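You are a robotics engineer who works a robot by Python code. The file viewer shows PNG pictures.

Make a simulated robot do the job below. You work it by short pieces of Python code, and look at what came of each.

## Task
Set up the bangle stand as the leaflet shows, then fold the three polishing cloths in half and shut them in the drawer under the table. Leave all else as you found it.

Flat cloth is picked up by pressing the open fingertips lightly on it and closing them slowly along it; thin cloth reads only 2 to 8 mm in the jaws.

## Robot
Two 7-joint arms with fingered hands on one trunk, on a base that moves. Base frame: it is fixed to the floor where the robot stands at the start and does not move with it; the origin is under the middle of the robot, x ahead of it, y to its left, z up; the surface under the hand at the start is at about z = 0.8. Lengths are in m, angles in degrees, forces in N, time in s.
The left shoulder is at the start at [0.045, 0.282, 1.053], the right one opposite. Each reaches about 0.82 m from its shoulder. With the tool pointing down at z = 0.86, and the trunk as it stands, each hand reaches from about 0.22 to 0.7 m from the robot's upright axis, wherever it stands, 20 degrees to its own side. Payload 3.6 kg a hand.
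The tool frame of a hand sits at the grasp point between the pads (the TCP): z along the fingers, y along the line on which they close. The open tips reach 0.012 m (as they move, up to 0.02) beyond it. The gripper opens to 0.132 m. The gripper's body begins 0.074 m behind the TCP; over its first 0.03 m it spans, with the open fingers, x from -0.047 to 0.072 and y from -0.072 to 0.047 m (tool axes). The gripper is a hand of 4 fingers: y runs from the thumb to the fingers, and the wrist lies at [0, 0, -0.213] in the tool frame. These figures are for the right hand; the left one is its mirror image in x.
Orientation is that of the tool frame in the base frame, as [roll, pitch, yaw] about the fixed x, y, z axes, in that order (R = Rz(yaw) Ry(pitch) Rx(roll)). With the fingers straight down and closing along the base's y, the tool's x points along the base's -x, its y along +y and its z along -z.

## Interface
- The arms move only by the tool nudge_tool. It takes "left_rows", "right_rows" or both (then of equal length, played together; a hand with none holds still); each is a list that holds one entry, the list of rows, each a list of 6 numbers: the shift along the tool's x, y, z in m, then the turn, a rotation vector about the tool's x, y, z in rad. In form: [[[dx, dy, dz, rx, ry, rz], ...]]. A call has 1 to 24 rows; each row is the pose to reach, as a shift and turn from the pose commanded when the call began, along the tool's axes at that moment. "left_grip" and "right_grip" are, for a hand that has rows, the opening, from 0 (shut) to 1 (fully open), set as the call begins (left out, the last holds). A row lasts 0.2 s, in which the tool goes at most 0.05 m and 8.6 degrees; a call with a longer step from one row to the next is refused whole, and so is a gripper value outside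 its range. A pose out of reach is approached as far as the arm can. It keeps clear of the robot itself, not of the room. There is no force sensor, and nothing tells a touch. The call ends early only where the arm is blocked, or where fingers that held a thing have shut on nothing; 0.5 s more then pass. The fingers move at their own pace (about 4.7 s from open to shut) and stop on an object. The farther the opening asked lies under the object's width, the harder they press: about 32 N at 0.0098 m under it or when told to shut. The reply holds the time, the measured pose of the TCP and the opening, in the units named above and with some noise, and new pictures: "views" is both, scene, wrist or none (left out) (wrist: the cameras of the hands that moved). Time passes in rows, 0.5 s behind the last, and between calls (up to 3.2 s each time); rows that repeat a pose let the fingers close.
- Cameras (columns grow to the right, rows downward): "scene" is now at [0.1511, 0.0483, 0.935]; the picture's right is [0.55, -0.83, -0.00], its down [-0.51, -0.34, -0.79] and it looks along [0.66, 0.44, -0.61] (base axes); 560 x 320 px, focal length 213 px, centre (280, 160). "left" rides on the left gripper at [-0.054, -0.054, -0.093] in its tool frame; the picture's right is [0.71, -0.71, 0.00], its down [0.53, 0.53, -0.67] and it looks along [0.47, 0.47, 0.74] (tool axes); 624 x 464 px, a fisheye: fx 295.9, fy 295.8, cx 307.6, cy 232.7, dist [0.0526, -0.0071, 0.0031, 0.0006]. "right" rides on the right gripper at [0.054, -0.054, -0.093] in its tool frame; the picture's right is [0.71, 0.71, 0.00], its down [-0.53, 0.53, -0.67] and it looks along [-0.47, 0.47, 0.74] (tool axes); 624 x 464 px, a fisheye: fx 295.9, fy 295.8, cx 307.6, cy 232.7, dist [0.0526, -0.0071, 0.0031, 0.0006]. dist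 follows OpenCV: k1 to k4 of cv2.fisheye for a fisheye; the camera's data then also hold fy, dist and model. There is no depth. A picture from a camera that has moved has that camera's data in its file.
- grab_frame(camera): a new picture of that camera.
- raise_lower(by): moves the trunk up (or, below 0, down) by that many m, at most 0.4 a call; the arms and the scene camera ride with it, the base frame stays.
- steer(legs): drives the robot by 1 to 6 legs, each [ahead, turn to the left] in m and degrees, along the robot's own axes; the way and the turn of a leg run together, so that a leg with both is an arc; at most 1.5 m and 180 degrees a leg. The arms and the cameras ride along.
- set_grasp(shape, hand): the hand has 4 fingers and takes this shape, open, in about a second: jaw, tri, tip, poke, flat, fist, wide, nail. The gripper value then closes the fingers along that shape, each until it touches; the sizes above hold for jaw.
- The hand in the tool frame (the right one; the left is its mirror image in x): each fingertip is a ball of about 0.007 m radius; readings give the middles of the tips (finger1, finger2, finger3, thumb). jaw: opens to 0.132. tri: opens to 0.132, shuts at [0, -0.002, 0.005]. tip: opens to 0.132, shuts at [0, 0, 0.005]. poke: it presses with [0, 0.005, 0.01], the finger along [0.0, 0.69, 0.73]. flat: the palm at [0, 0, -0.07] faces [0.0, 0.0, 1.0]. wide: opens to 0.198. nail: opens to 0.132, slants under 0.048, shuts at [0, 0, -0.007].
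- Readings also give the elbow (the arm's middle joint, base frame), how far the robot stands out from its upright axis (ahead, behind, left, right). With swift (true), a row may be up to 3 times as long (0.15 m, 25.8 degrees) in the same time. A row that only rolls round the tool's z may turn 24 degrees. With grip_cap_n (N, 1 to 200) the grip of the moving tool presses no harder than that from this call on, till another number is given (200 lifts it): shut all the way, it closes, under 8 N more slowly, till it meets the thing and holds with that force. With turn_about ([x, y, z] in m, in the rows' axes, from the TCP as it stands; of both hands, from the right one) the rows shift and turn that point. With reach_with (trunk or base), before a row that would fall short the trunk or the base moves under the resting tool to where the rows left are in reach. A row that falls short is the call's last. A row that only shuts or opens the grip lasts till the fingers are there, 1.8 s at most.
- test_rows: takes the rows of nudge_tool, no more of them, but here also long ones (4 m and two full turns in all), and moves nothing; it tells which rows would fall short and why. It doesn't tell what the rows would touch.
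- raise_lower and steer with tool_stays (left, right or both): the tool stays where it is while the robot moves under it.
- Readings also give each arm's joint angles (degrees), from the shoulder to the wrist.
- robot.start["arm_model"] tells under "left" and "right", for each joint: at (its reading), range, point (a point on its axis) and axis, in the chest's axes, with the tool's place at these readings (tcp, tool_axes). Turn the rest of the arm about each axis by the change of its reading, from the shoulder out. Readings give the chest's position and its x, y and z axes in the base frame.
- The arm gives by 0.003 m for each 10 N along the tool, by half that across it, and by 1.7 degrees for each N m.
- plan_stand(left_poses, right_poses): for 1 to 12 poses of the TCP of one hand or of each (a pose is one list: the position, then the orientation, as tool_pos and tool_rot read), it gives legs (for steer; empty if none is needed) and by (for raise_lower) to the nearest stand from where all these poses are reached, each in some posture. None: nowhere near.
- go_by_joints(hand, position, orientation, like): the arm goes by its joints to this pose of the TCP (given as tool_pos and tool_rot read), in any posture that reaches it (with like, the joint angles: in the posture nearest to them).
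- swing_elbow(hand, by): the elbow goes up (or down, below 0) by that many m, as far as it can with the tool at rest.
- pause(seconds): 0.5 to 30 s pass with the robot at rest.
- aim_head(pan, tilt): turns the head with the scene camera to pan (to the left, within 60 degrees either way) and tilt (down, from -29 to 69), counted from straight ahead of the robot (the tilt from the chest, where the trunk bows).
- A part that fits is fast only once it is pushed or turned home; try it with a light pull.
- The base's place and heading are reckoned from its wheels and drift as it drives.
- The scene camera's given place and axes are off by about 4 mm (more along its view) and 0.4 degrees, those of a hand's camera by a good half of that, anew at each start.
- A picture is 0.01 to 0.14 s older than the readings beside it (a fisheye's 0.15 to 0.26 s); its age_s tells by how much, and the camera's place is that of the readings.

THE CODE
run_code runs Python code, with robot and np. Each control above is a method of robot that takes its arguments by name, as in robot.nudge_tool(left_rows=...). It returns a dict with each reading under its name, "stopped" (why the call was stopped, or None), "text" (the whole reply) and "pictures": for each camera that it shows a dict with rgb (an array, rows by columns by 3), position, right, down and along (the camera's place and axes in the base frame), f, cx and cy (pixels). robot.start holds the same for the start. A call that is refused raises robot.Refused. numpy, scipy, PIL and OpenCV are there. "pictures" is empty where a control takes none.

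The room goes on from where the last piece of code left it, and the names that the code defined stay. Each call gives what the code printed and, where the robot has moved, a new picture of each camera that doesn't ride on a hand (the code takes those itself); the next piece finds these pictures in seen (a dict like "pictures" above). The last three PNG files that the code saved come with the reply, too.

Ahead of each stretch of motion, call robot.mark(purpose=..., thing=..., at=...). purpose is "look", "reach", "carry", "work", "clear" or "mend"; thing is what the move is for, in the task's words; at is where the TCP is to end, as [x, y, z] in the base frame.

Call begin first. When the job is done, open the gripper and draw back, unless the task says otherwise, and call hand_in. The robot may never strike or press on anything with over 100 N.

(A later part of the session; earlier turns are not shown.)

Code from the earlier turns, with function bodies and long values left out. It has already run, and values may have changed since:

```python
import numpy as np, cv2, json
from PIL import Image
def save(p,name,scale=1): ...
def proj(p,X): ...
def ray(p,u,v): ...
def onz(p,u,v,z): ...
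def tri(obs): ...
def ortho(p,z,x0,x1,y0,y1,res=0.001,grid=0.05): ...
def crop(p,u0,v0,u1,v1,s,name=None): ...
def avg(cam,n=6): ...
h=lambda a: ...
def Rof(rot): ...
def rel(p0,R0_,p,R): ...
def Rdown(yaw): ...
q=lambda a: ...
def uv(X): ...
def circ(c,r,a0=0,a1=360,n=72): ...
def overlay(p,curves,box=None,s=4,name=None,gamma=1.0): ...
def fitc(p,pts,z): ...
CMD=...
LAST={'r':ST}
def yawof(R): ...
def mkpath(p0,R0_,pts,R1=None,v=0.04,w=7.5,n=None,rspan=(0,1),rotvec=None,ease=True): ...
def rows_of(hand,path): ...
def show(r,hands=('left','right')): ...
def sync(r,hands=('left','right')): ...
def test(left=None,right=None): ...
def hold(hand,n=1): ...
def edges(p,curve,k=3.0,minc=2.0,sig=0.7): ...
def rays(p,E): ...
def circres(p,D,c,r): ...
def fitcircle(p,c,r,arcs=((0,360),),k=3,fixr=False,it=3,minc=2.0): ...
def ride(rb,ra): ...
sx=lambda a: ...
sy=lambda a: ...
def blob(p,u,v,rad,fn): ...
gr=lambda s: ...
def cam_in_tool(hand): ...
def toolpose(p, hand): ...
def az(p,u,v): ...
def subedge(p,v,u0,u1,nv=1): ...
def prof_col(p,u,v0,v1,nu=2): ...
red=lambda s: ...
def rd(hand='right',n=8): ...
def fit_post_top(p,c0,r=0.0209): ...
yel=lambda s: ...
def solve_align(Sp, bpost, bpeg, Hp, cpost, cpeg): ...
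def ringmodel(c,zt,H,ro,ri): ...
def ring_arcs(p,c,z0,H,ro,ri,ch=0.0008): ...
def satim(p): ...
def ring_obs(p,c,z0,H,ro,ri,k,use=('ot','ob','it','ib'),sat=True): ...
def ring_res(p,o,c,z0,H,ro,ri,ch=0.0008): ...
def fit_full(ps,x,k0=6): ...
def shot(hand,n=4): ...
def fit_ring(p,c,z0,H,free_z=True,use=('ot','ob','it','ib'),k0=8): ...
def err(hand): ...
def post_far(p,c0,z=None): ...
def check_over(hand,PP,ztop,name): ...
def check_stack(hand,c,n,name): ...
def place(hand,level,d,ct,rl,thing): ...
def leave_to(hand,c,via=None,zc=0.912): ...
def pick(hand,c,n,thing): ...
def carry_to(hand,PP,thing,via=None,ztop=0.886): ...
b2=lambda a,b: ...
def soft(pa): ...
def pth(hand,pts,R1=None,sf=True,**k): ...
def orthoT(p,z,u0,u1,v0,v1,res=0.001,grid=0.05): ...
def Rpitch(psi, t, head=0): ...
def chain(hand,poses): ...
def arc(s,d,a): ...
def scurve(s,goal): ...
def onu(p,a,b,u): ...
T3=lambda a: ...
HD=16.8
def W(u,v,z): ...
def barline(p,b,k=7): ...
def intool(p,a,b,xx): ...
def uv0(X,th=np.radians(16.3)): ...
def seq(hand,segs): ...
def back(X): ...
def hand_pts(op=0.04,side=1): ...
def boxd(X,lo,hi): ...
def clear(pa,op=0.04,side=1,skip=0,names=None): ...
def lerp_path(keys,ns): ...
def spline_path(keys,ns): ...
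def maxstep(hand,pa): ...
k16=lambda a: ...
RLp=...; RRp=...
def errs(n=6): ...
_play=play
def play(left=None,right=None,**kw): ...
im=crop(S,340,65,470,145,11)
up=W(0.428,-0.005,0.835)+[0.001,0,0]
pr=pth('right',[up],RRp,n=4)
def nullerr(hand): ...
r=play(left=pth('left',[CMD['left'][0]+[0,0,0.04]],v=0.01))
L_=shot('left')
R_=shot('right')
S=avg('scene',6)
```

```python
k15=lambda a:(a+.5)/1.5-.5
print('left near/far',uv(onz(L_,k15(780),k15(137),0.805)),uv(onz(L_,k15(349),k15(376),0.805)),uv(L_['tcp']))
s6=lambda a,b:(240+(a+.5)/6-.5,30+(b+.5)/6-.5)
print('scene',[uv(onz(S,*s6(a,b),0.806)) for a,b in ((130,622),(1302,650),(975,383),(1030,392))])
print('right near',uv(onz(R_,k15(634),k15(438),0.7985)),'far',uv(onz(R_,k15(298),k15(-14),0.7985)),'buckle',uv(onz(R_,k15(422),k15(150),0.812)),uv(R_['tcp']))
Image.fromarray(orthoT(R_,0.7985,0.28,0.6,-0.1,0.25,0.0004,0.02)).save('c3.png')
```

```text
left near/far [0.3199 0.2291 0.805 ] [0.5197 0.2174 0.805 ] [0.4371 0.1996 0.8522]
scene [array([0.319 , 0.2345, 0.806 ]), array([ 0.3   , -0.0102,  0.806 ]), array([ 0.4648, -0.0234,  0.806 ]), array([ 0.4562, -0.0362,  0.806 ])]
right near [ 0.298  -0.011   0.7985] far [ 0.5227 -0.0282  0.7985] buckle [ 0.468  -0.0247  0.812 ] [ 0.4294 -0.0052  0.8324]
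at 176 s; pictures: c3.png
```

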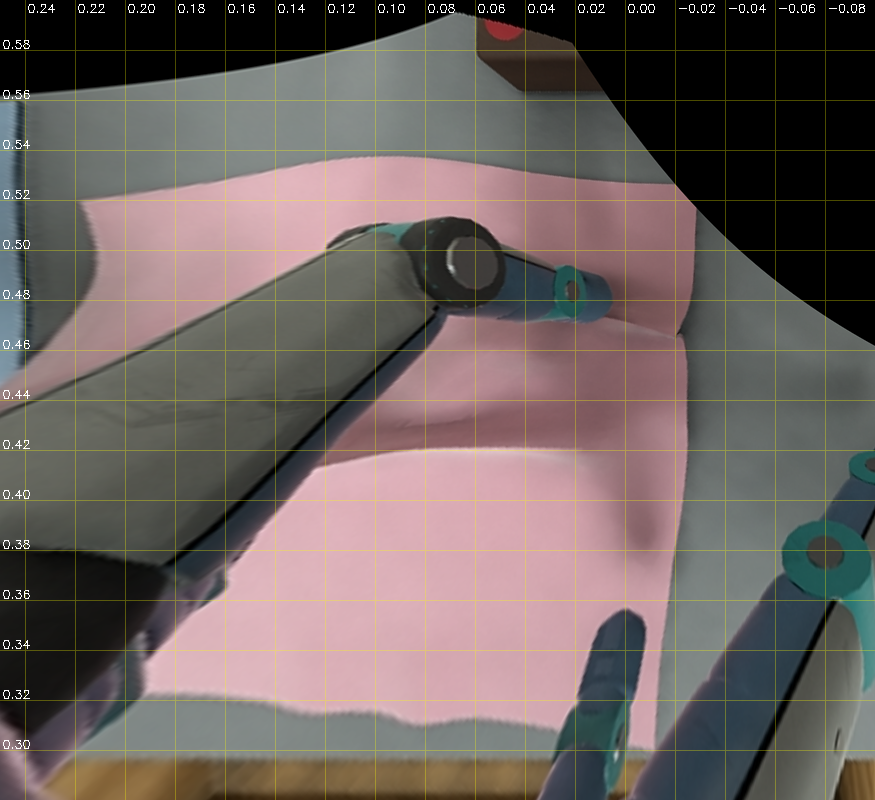

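```python
tg=W(0.4235,0.004,0.8083)
robot.mark(purpose="mend",thing="pink cloth",at=np.round(tg,3).tolist())
r=play(right=pth('right',[tg+[0,0,0.008],tg],v=0.008));print(r['right_fingertips'],errs())
R_=shot('right');save(R_,'c2.png',1.5)
r=play(right=hold('right',6),rg=0.055,grip_cap_n=12);print(r['right_fingertips'],errs())
R_=shot('right');S=avg('scene',6)
crop(S,240,30,480,150,6,'c1.png');save(R_,'c3.png',1.5)
```

```text
right [0.4043, 0.1256, 0.8094] [179.8, 0.0, -67.3] err mm [ 0.  -0.6  1.1] deg [-0.1  0.2 -0.1] grip 0.0913 q [67.3, 53.7, -57.3, 96.1, 80.4, -93.5, -128.1]
  t 177.4 stopped None
[[0.0905, 0.0, -0.0031], [-0.0005, 0.0518, 0.0053], [-0.0963, 0.0001, -0.0091], [-0.0002, -0.0514, 0.0047]] [np.float64(0.2), np.float64(1.4)]
STOPPED clock: 179.2
left_tool_pos: [0.3606, 0.3182, 0.8522]
left_tool_rot: [-180.0, -0.3, 113.0]
left_grip_width: 0.0094
left_shape: tip
left_fingertips: [[-0.0763, 0.0001, 0.0041], [-0.0003, 0.006, 0.0015], [0.0754, -0.0001, 0.0052], [-0.0004, -0.0072, 0.0033]]
left_joint angles: [94.7, 5.3, -67.2, 47.2, 83.4, -92.4, 61.5]
left_elbow: [0.117, 0.4731, 1.0589]
right_tool_pos: [0.4049, 0.1258, 0.8088]
right_tool_rot: [179.9, -0.1, -67.2]
right_grip_width: 0.0515
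right_shape: tip
right_fingertips: [[0.0921, -0.0003, -0.0058], [-0.0002, 0.0288, 0.0038], [-0.095, 0.0, -0.0078], [-0.0001, -0.0313, 0.0049]]
right_joint angles: [67.4, 53.6, -57.4, 95.9, 80.2, -93.5, -128.1]
right_elbow: [0.3001, -0.1441, 1.0109]
right joints allow a turn about the tool's z of: [300.0, -40.0]
trunk travel left (down, up): [-0.332, 0.344]
robot x, y, heading: [-0.1478, 0.1767, 21.1]
stands out: [0.58, 0.26, 0.35, 0.54]
chest position: [-0.134, 0.1843, 1.0545]
chest axes: [[0.9301, 0.3598, -0.0744], [-0.3608, 0.9327, -0.0001], [0.0694, 0.0269, 0.9972]]
head pan, tilt: [-6.0, 36.1]
stopped in row 4 (right hand): the held thing left the tool; the commanded pose is now the measured one
right [0.4049, 0.1258, 0.8088] [179.9, -0.1, -67.2] err mm [ 0.6 -0.4  0.5] deg [-0.1  0.1 -0. ] grip 0.0515 q [67.4, 53.6, -57.4, 95.9, 80.2, -93.5, -128.1]
  t 179.2 stopped stopped in row 4 (right hand): the held thing left the tool; the commanded pose is now the measured one
[[0.0921, -0.0003, -0.0058], [-0.0002, 0.0288, 0.0038], [-0.095, 0.0, -0.0078], [-0.0001, -0.0313, 0.0049]] [np.float64(0.1), np.float64(1.6)]
at 180 s; pictures: scene, c2.png, c1.png, c3.png
```

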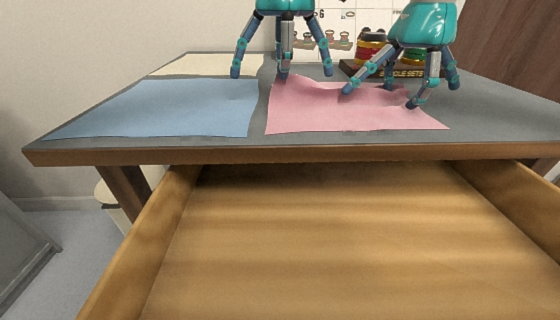

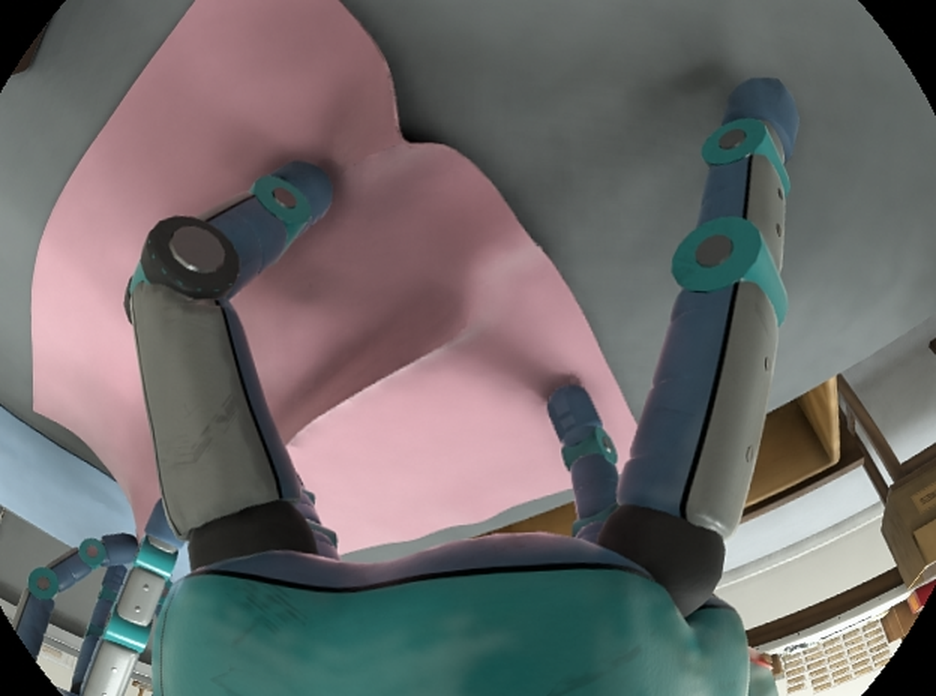

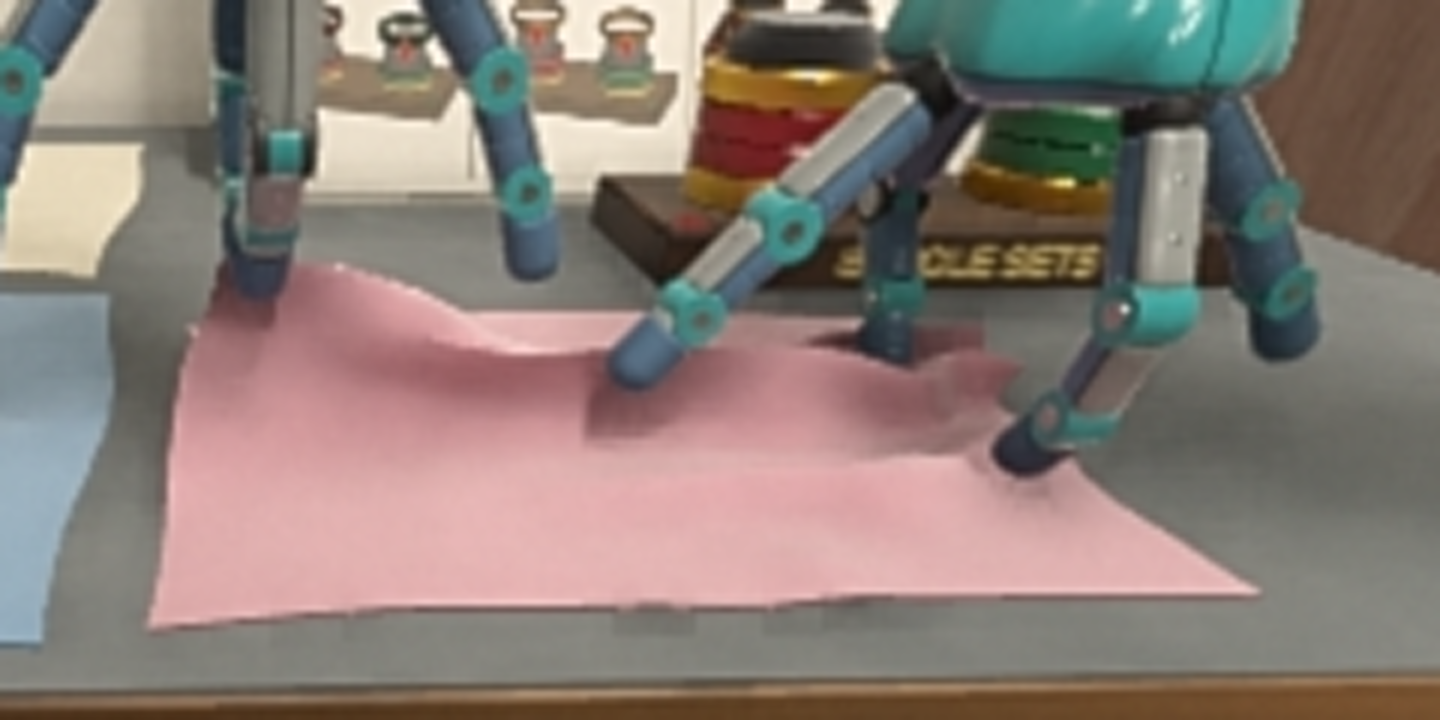

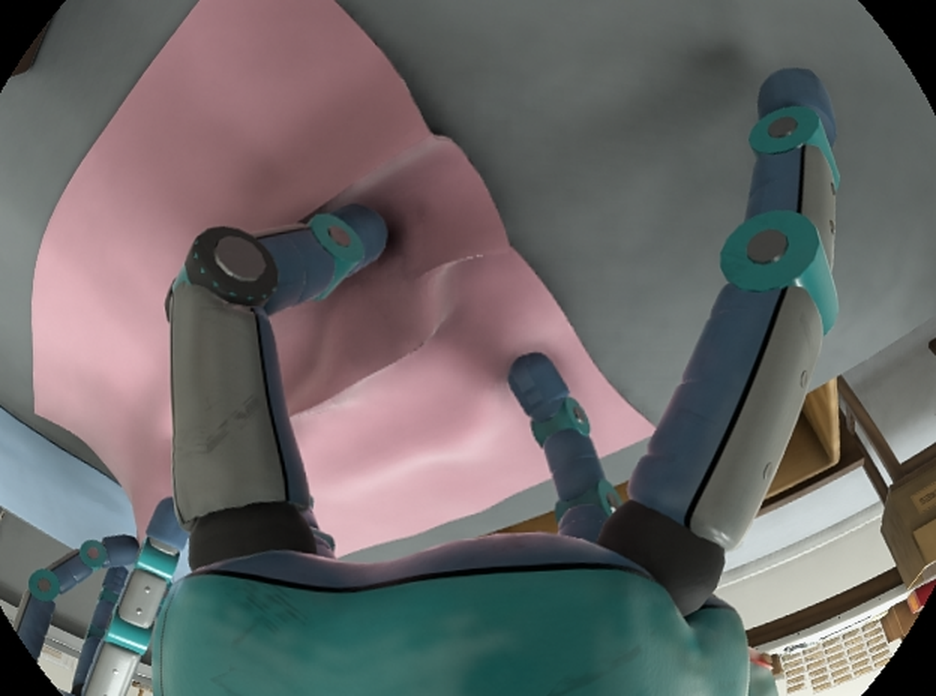

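```python
import builtins
_play0=_play
def play(left=None,right=None,**kw):
    cp=lambda pa:[(np.array(p,float).copy(),R.copy()) for p,R in pa] if pa else pa
    _p=builtins.print
    g=globals();g['print']=lambda *a,**k:None if a and a[0]=='STOPPED' else _p(*a,**k)
    try: return _play0(cp(left),cp(right),**kw)
    finally: g['print']=_p
r=play(right=hold('right',1),rg=0.0,grip_cap_n=12);print(r['right_fingertips'],errs())
R_=shot('right');S=avg('scene',6)
crop(S,240,30,480,150,6,'c1.png');save(R_,'c3.png',1.5)
```

```text
right [0.4052, 0.126, 0.8093] [179.9, -0.1, -67.2] err mm [ 0.9 -0.2  1. ] deg [-0.1  0.1 -0. ] grip 0.014 q [67.4, 53.5, -57.4, 95.9, 80.2, -93.6, -128.1]
  t 182.6 stopped None
[[0.086, -0.0003, -0.0023], [0.0002, 0.0198, 0.003], [-0.0849, -0.0005, -0.0002], [-0.0003, 0.0043, 0.0017]] [np.float64(0.1), np.float64(1.1)]
at 183 s; pictures: scene, c1.png, c3.png
```

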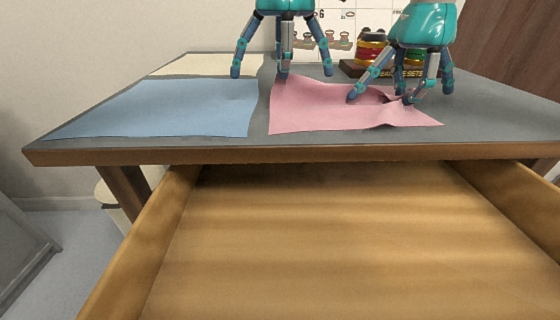

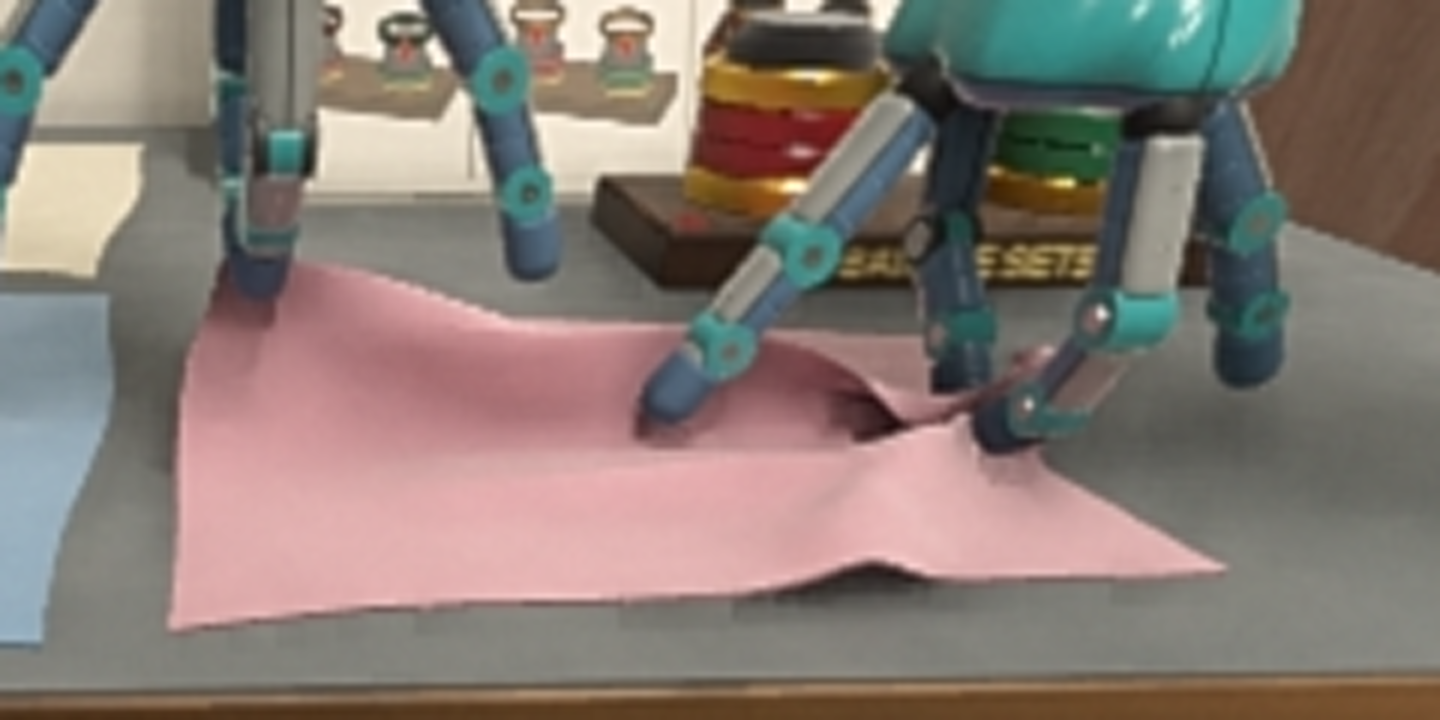

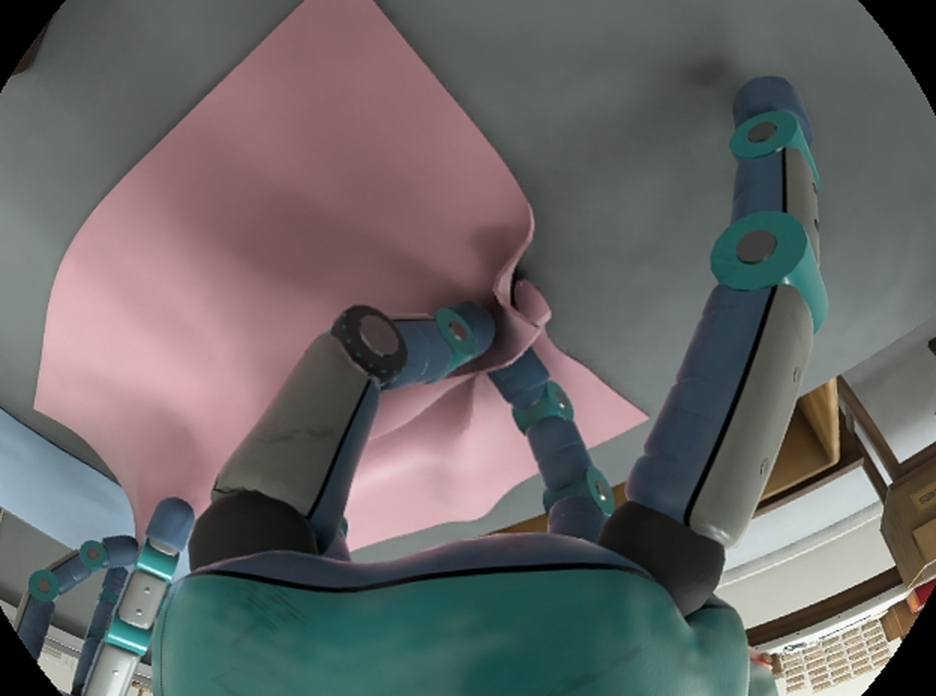

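```python
a=uv(CMD['left'][0]);b=uv(CMD['right'][0]);print(a,b)
robot.mark(purpose="work",thing="fold the pink cloth",at=np.round(W(0.39,0.012,0.945),3).tolist())
pr=pth('right',[W(b[0]+0.003,b[1],0.86),W(0.425,b[1]+0.002,0.915),W(0.40,0.012,0.945)],v=0.02)
pa=pth('left',[W(a[0]-0.002,a[1],0.878),W(0.42,a[1]+0.003,0.922),W(0.388,0.212,0.95)],n=len(pr))
if test(pa,pr):
    r=play(pa,pr);print(r['left_fingertips'],r['right_fingertips'])
    L_=shot('left');R_=shot('right');S=avg('scene',6)
    save(S,'c1.png',3);save(L_,'c2.png',1.5);save(R_,'c3.png',1.5)
```

```text
[0.4371 0.1996 0.8522] [0.4235 0.004  0.8083]
left [0.3097, 0.3155, 0.9504] [179.9, -0.3, 112.9] err mm [-0.5  0.4  0.4] deg [0. 0. 0.] grip 0.0094 q [99.3, 14.8, -60.3, 67.3, 88.6, -103.1, 74.3]
right [0.3801, 0.1272, 0.9461] [179.9, -0.2, -67.3] err mm [0.6 0.1 1.1] deg [-0.2  0.  -0.1] grip 0.0125 q [84.7, 60.2, -58.6, 100.4, 97.0, -101.4, -122.3]
  t 185.2 stopped None
[[-0.0763, 0.0001, 0.0041], [-0.0003, 0.006, 0.0015], [0.0754, -0.0001, 0.0052], [-0.0004, -0.0072, 0.0033]] [[0.0761, 0.0008, 0.0036], [-0.0003, 0.0193, 0.002], [-0.0837, -0.0001, -0.0007], [-0.0002, 0.0049, 0.0025]]
at 186 s; pictures: scene, c1.png, c2.png, c3.png
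```

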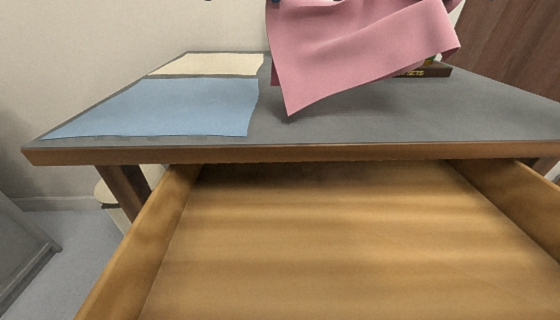

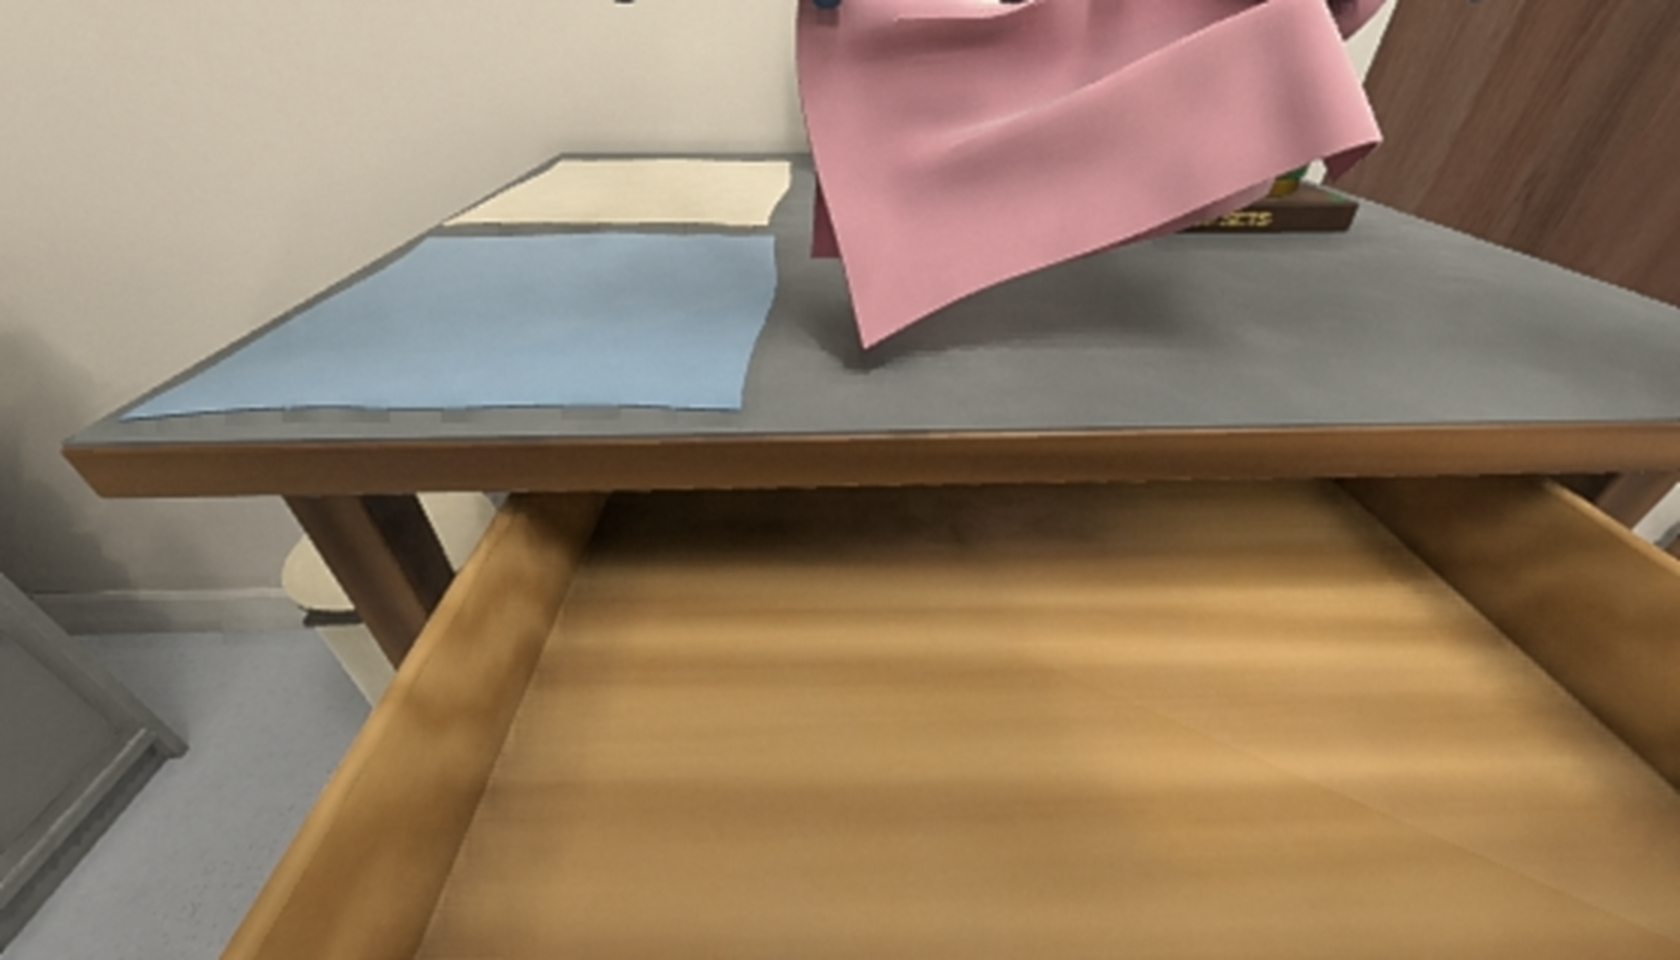

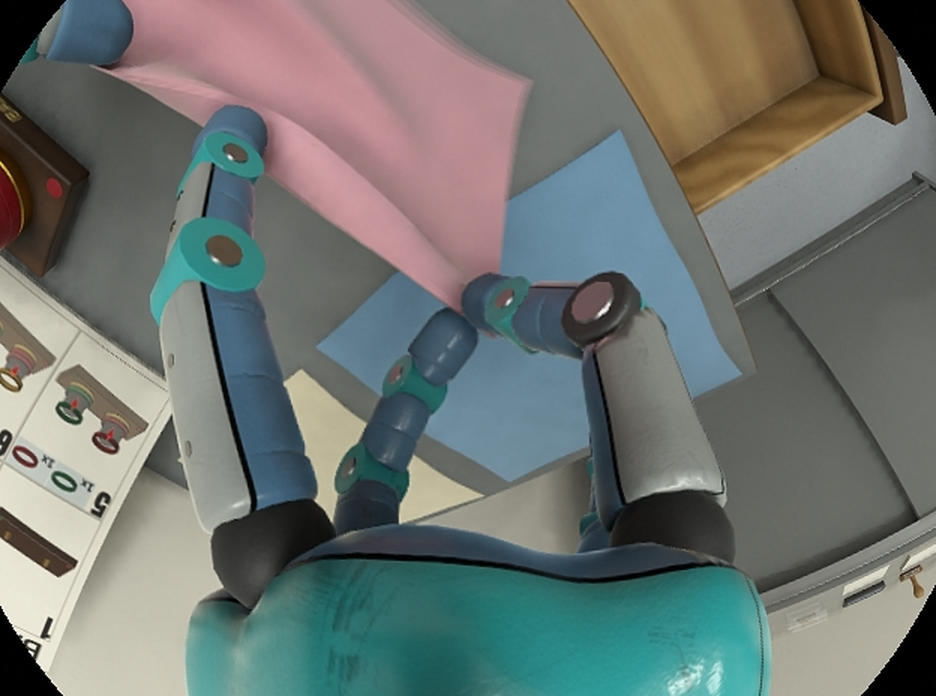

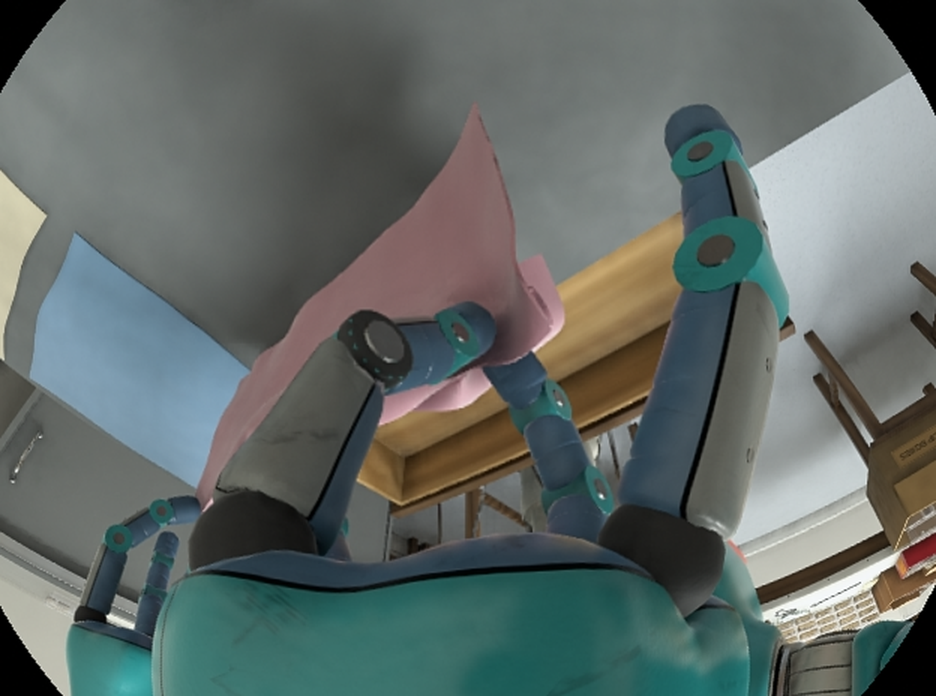

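```python
L_=shot('left');R_=shot('right');S=avg('scene',6)
print('near-left',uv(tri([(S,T3(865),T3(349)),(L_,k15(531),k15(81))])[0]),tri([(S,T3(865),T3(349)),(L_,k15(531),k15(81))])[1])
for u_ in (0.38,0.40,0.42): print(u_,'far-left',uv(onu(S,T3(813),T3(257),u_)),'near-right',uv(onu(S,T3(1382),T3(140),u_)),'far-right',uv(onu(S,T3(1328),T3(181),u_)))
X,e=tri([(S,T3(1328),T3(181)),(R_,k15(475),k15(103))]);print('far-right',uv(X),e)
X,e=tri([(S,T3(1382),T3(140)),(R_,k15(542),k15(256))]);print('near-right',uv(X),e)
print(uv(L_['tcp']),uv(R_['tcp']))
crop(R_,240,50,420,290,5,'c3.png');crop(S,250,0,480,130,6,'c1.png');save(L_,'c2.png',1.5)
# how near the head may the hands come when high?
for u_ in (0.21,0.19,0.17,0.15):
    pa=pth('left',[W(u_,0.225,0.96)]);pr=pth('right',[W(u_,0.02,0.956)],n=len(pa));print(u_,test(pa,pr))
```

```text
near-left [0.3348 0.1975 0.8207] [[1.3, 0.3], [1.2, 2.3]]
0.38 far-left [0.38   0.2216 0.8475] near-right [ 0.38   -0.0269  0.8955] far-right [ 0.38   -0.0105  0.8792]
0.4 far-left [0.4    0.2219 0.8415] near-right [ 0.4    -0.043   0.8926] far-right [ 0.4    -0.0255  0.8752]
0.42 far-left [0.42   0.2222 0.8354] near-right [ 0.42   -0.059   0.8897] far-right [ 0.42   -0.0404  0.8712]
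far-right [ 0.4246 -0.0295  0.8714] [[-8.9, -0.7], [21.4, -0.4]]
near-right [ 0.372  -0.0124  0.896 ] [[-6.5, 0.6], [11.5, 1.1]]
[0.3878 0.2119 0.9505] [0.4009 0.0125 0.9457]
0.21 True
0.19 True
right hand would fall short: row 8, 9, 10 (row 8: joint 4, 6 at its end (1 is at the shoulder); short by 0.011 m and 0.0 degrees; another posture of the arm reaches the last pose; with reach_with the robot looks for a place from which the rows are in reach)
left fingertips at the last pose, as now bent (base frame): [[0.128, 0.195, 0.956], [0.103, 0.267, 0.958], [0.069, 0.334, 0.957], [0.091, 0.262, 0.957]]
right fingertips at the last pose, as now bent (base frame): [[0.187, -0.002, 0.953], [0.14, 0.061, 0.955], [0.125, 0.146, 0.957], [0.153, 0.066, 0.955]]
0.17 False
right hand would fall short: row 7, 8, 9, 10 (row 7: joint 4, 6 at its end (1 is at the shoulder); short by 0.01 m and 0.0 degrees; another posture of the arm reaches the last pose; with reach_with the robot looks for a place from which the rows are in reach)
left fingertips at the last pose, as now bent (base frame): [[0.108, 0.189, 0.956], [0.084, 0.261, 0.958], [0.049, 0.328, 0.957], [0.072, 0.256, 0.957]]
right fingertips at the last pose, as now bent (base frame): [[0.168, -0.007, 0.953], [0.121, 0.055, 0.955], [0.106, 0.14, 0.957], [0.134, 0.061, 0.955]]
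0.15 False
at 186 s; pictures: scene, c3.png, c1.png, c2.png
```

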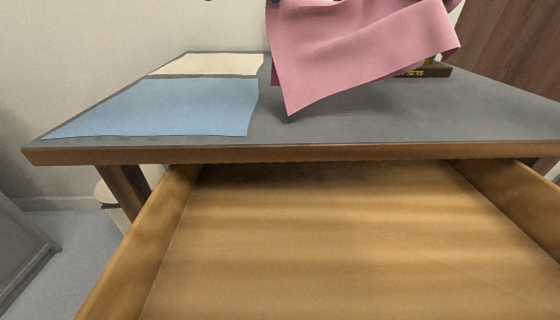

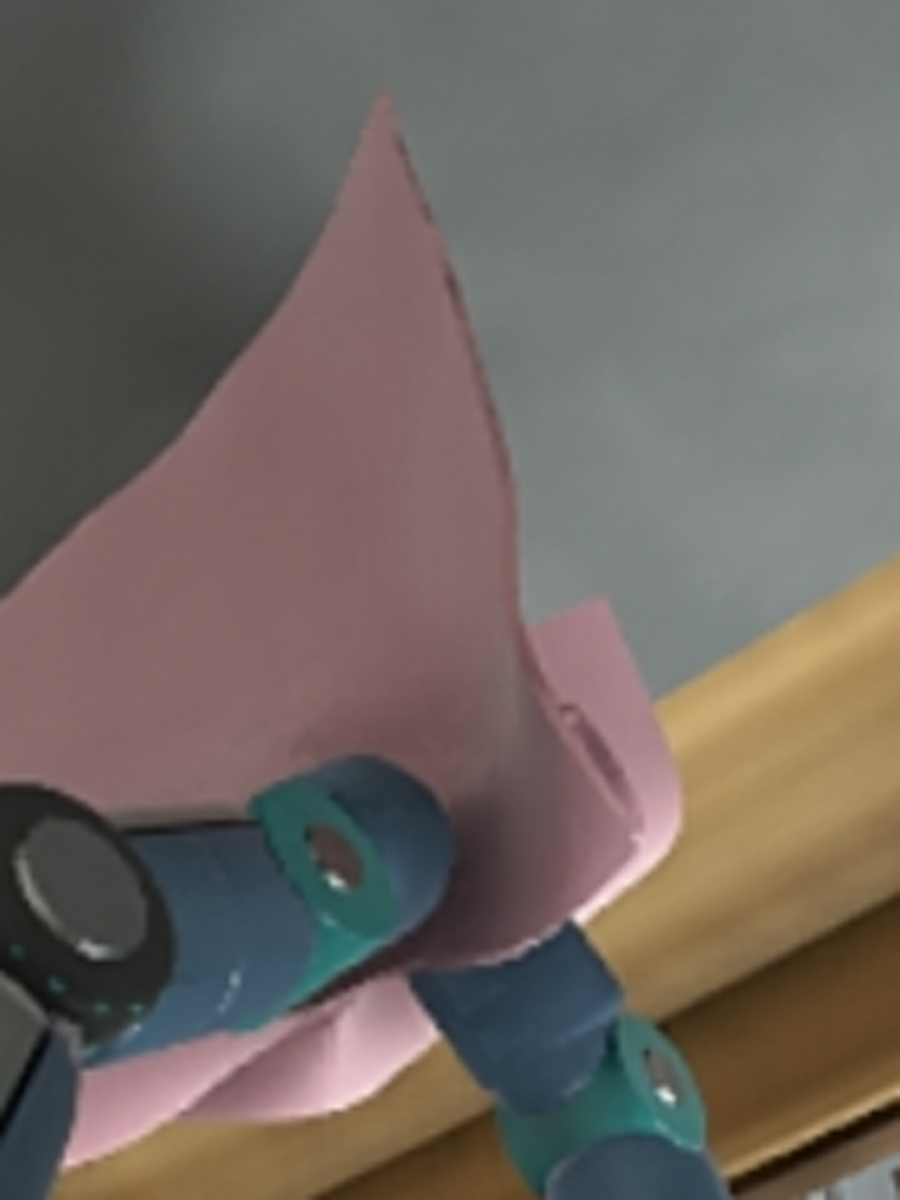

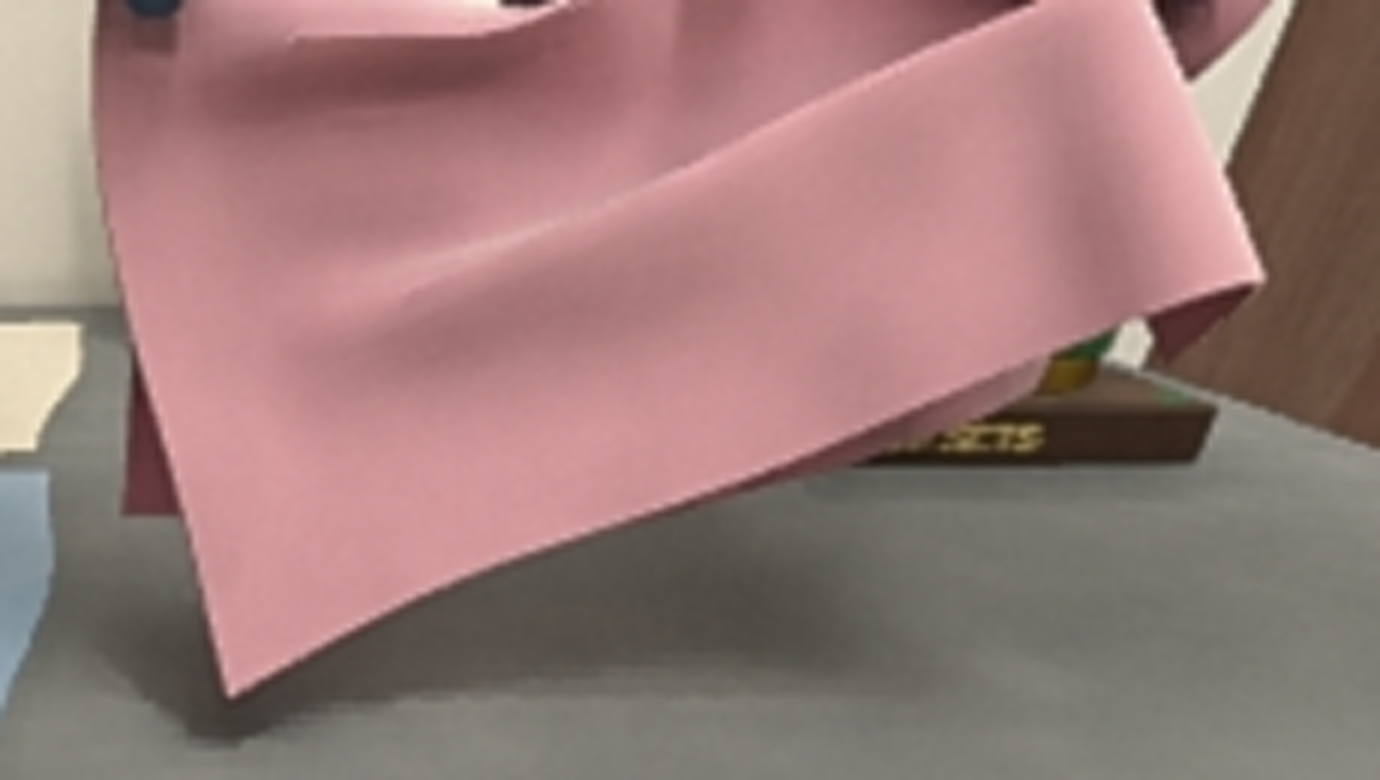

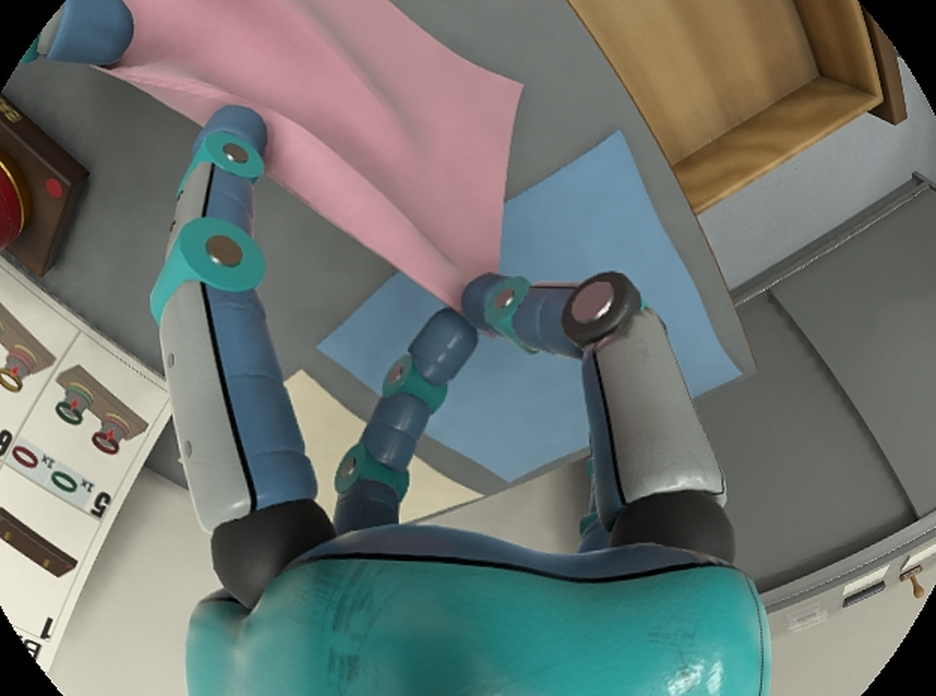

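```python
ps=avg('scene',6);save(ps,'s.png',2)
pl=shot('left');pr=shot('right');save(pl,'l.png',1.5);save(pr,'r.png',1.5)
```

```text
at 186 s; pictures: s.png, l.png, r.png
```

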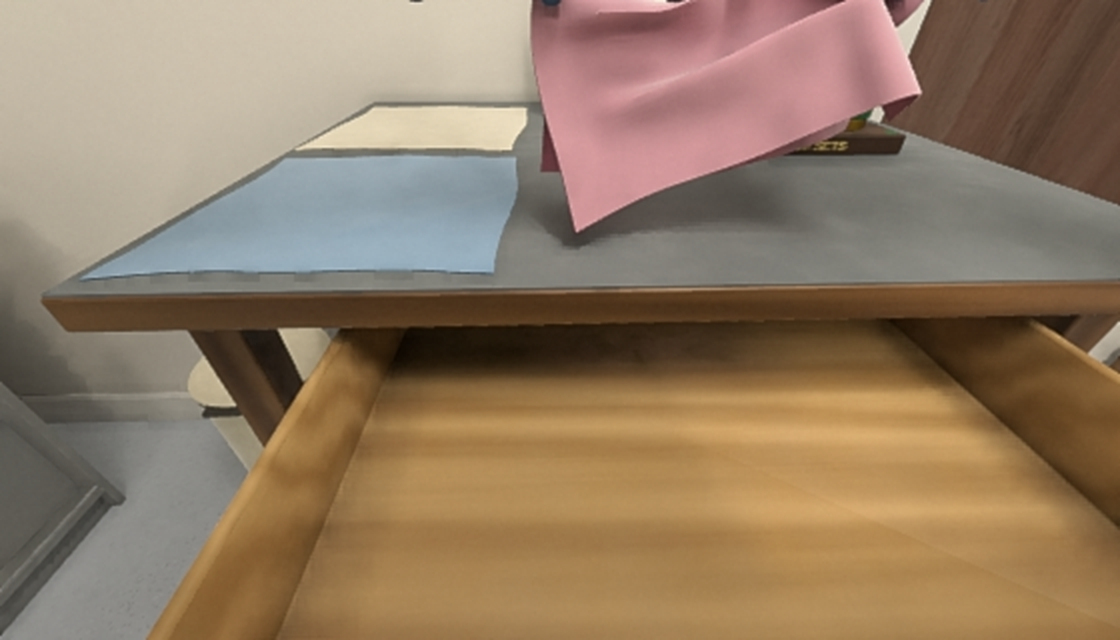

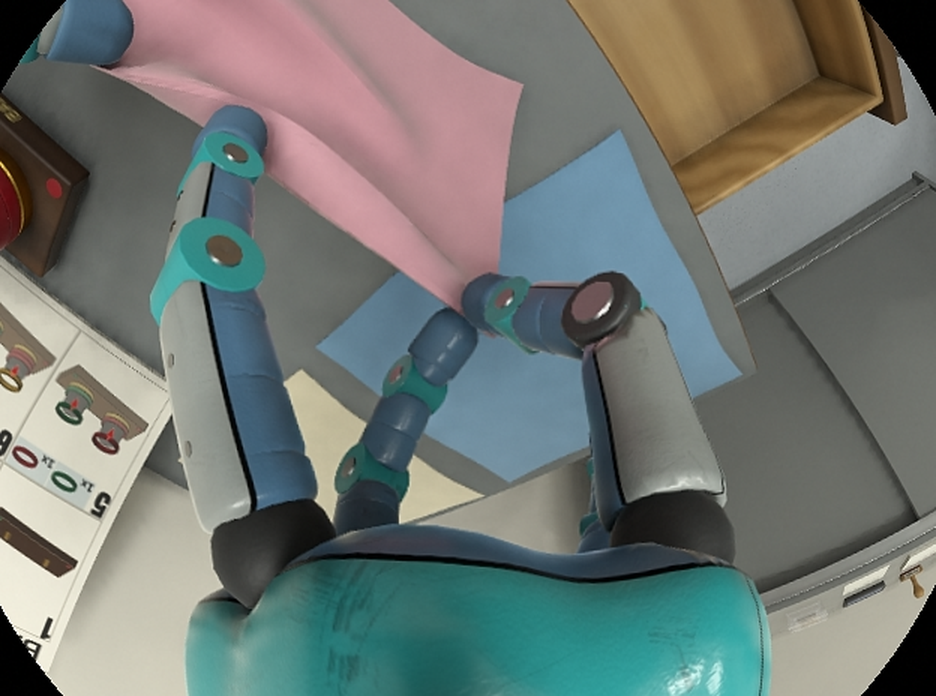

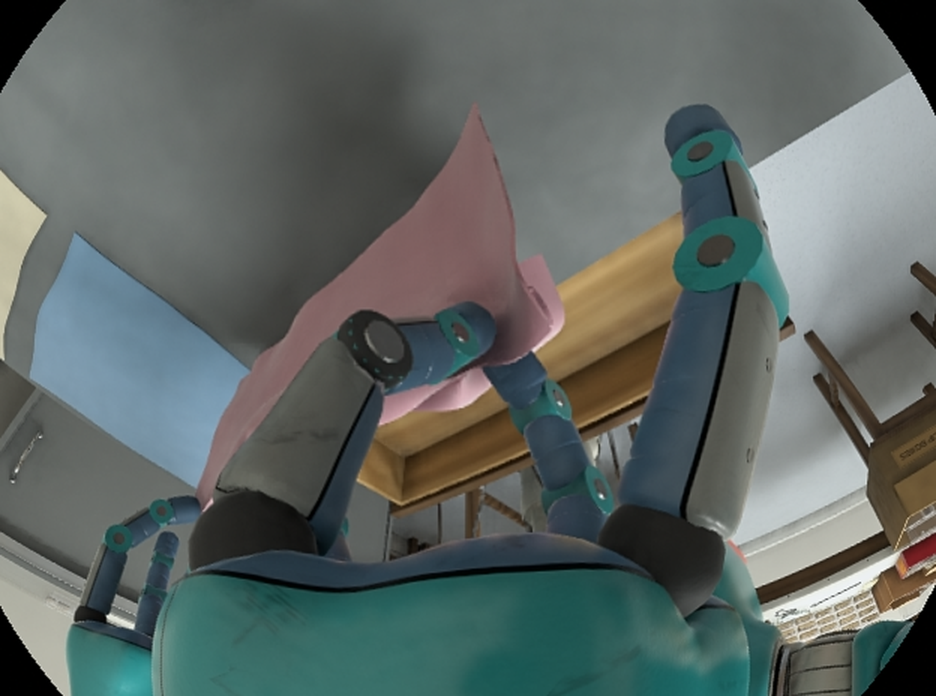

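```python
X,e=tri([(ps,920/2,95/2),(pr,540/1.5,258/1.5)]);print('near right',uv(X).round(3),e)
X,e=tri([(ps,577/2,232/2),(pl,522/1.5,85/1.5)]);print('near left',uv(X).round(3),e)
X,e=tri([(ps,884/2,121/2),(pr,475/1.5,103/1.5)]);print('far right?',uv(X).round(3),e)
for z in (0.86,0.87,0.88,0.89,0.9): print(z,uv(onz(pr,475/1.5,103/1.5,z)).round(3),(proj(ps,onz(pr,475/1.5,103/1.5,z))*2).round(0))
for u in (0.38,0.4,0.42,0.44): print(u,uv(onu(ps,541/2,171/2,u)).round(3))
print(uv(ps['position']))
crop(ps,250,0,480,130,5,'a.png');crop(pr,200,50,420,300,4,'b.png')
```

```text
near right [ 0.371 -0.011  0.895] [[-6.8, 0.6], [11.8, 1.1]]
near left [0.339 0.197 0.819] [[1.1, 0.3], [1.0, 1.9]]
far right? [ 0.424 -0.029  0.871] [[-8.8, -0.7], [21.1, -0.4]]
0.86 [ 0.43  -0.019  0.86 ] [844. 133.]
0.87 [ 0.431 -0.02   0.87 ] [849. 119.]
0.88 [ 0.433 -0.021  0.88 ] [854. 104.]
0.89 [ 0.435 -0.022  0.89 ] [860.  89.]
0.9 [ 0.436 -0.023  0.9  ] [865.  74.]
0.38 [0.38  0.222 0.847]
0.4 [0.4   0.222 0.841]
0.42 [0.42  0.222 0.835]
0.44 [0.44  0.223 0.829]
[0.0754 0.2173 0.9394]
at 186 s; pictures: a.png, b.png
```

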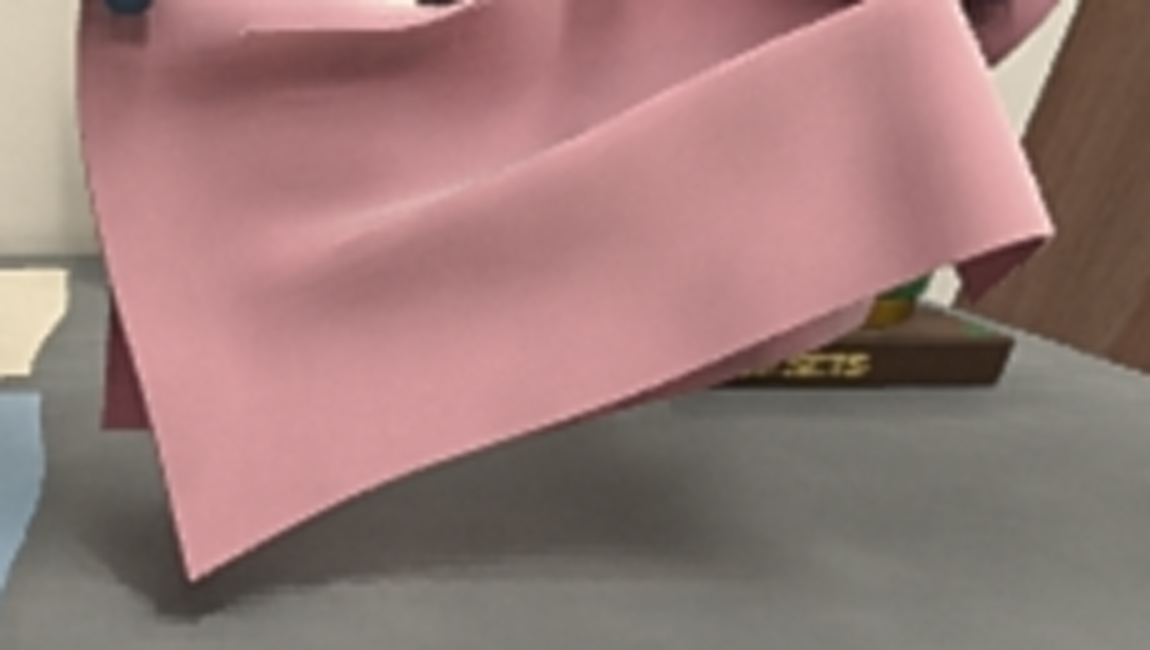

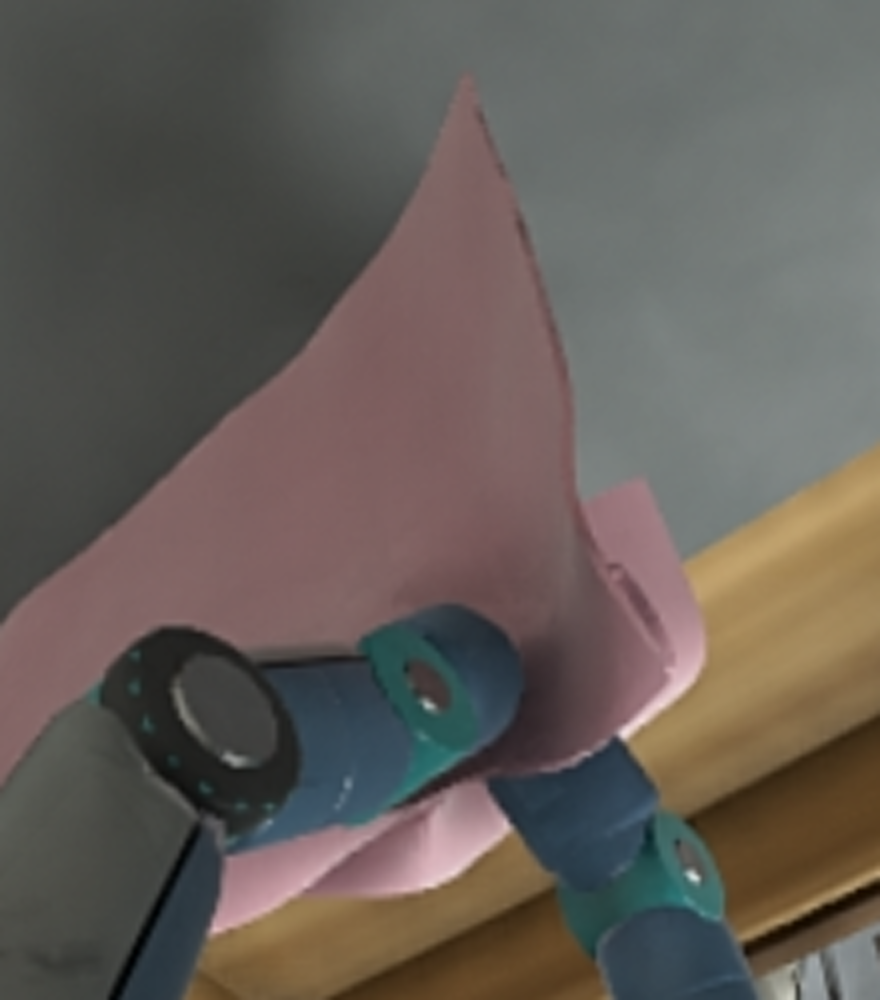

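```python
def RL(t,y=6): return Rpitch(-90+y,t,HD)
def RR(t,y=6): return Rpitch(90+y,t,HD)
print(np.abs(RL(0)-RLp).max(),np.abs(RR(0)-RRp).max())
hd_=np.radians(LAST['r']['robot x, y, heading'][2]);FW=np.array([np.cos(hd_),np.sin(hd_),0])
def tseq(keys,back):
    L=[(W(u,vl,z)+back*FW,RL(t)) for u,vl,vr,z,t in keys];R_=[(W(u,vr,z)+back*FW,RR(t)) for u,vl,vr,z,t in keys]
    return test(L,R_)
pink=[(0.33,0.21,0.01,0.9,0),(0.36,0.21,0.01,0.82,0),(0.3,0.2,0.0,0.86,30),(0.29,0.2,0.0,0.80,45),(0.25,0.21,0.01,0.93,35),(0.23,0.222,0.022,1.03,20),(0.17,0.222,0.022,0.94,10),(0.285,0.222,0.022,0.82,10),(0.19,0.222,0.022,0.72,15)]
blue=[(0.2,0.222,0.022,0.88,15),(0.3,0.47,0.27,0.88,30),(0.29,0.47,0.27,0.80,45),(0.25,0.47,0.27,0.93,35),(0.23,0.42,0.22,1.03,20),(0.2,0.222,0.022,1.03,20),(0.17,0.222,0.022,0.94,10)]
for b in (0.08,0.12,0.16):
    print('back',b,tseq(pink+blue,b))
```

```text
2.220446049250313e-16 2.7755575615628914e-16
back 0.08 True
left hand would fall short: row 2 (row 2: the arm would meet the robot's body; short by 0.009 m and 0.0 degrees; another posture of the arm reaches the last pose; with reach_with the robot looks for a place from which the rows are in reach)
left fingertips at the last pose, as now bent (base frame): [[0.241, 0.235, 0.938], [0.216, 0.308, 0.939], [0.182, 0.375, 0.935], [0.205, 0.303, 0.936]]
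right fingertips at the last pose, as now bent (base frame): [[0.299, 0.044, 0.938], [0.252, 0.106, 0.935], [0.236, 0.191, 0.939], [0.265, 0.112, 0.938]]
back 0.12 False
left hand would fall short: row 1, 2 (row 1: the arm would meet the robot's body; short by 0.016 m and 0.0 degrees; another posture of the arm reaches the last pose; with reach_with the robot looks for a place from which the rows are in reach)
left fingertips at the last pose, as now bent (base frame): [[0.278, 0.25, 0.938], [0.254, 0.322, 0.939], [0.22, 0.389, 0.935], [0.242, 0.317, 0.936]]
right fingertips at the last pose, as now bent (base frame): [[0.336, 0.058, 0.938], [0.289, 0.121, 0.935], [0.274, 0.205, 0.939], [0.302, 0.126, 0.938]]
back 0.16 False
at 186 s; pictures: scene
```

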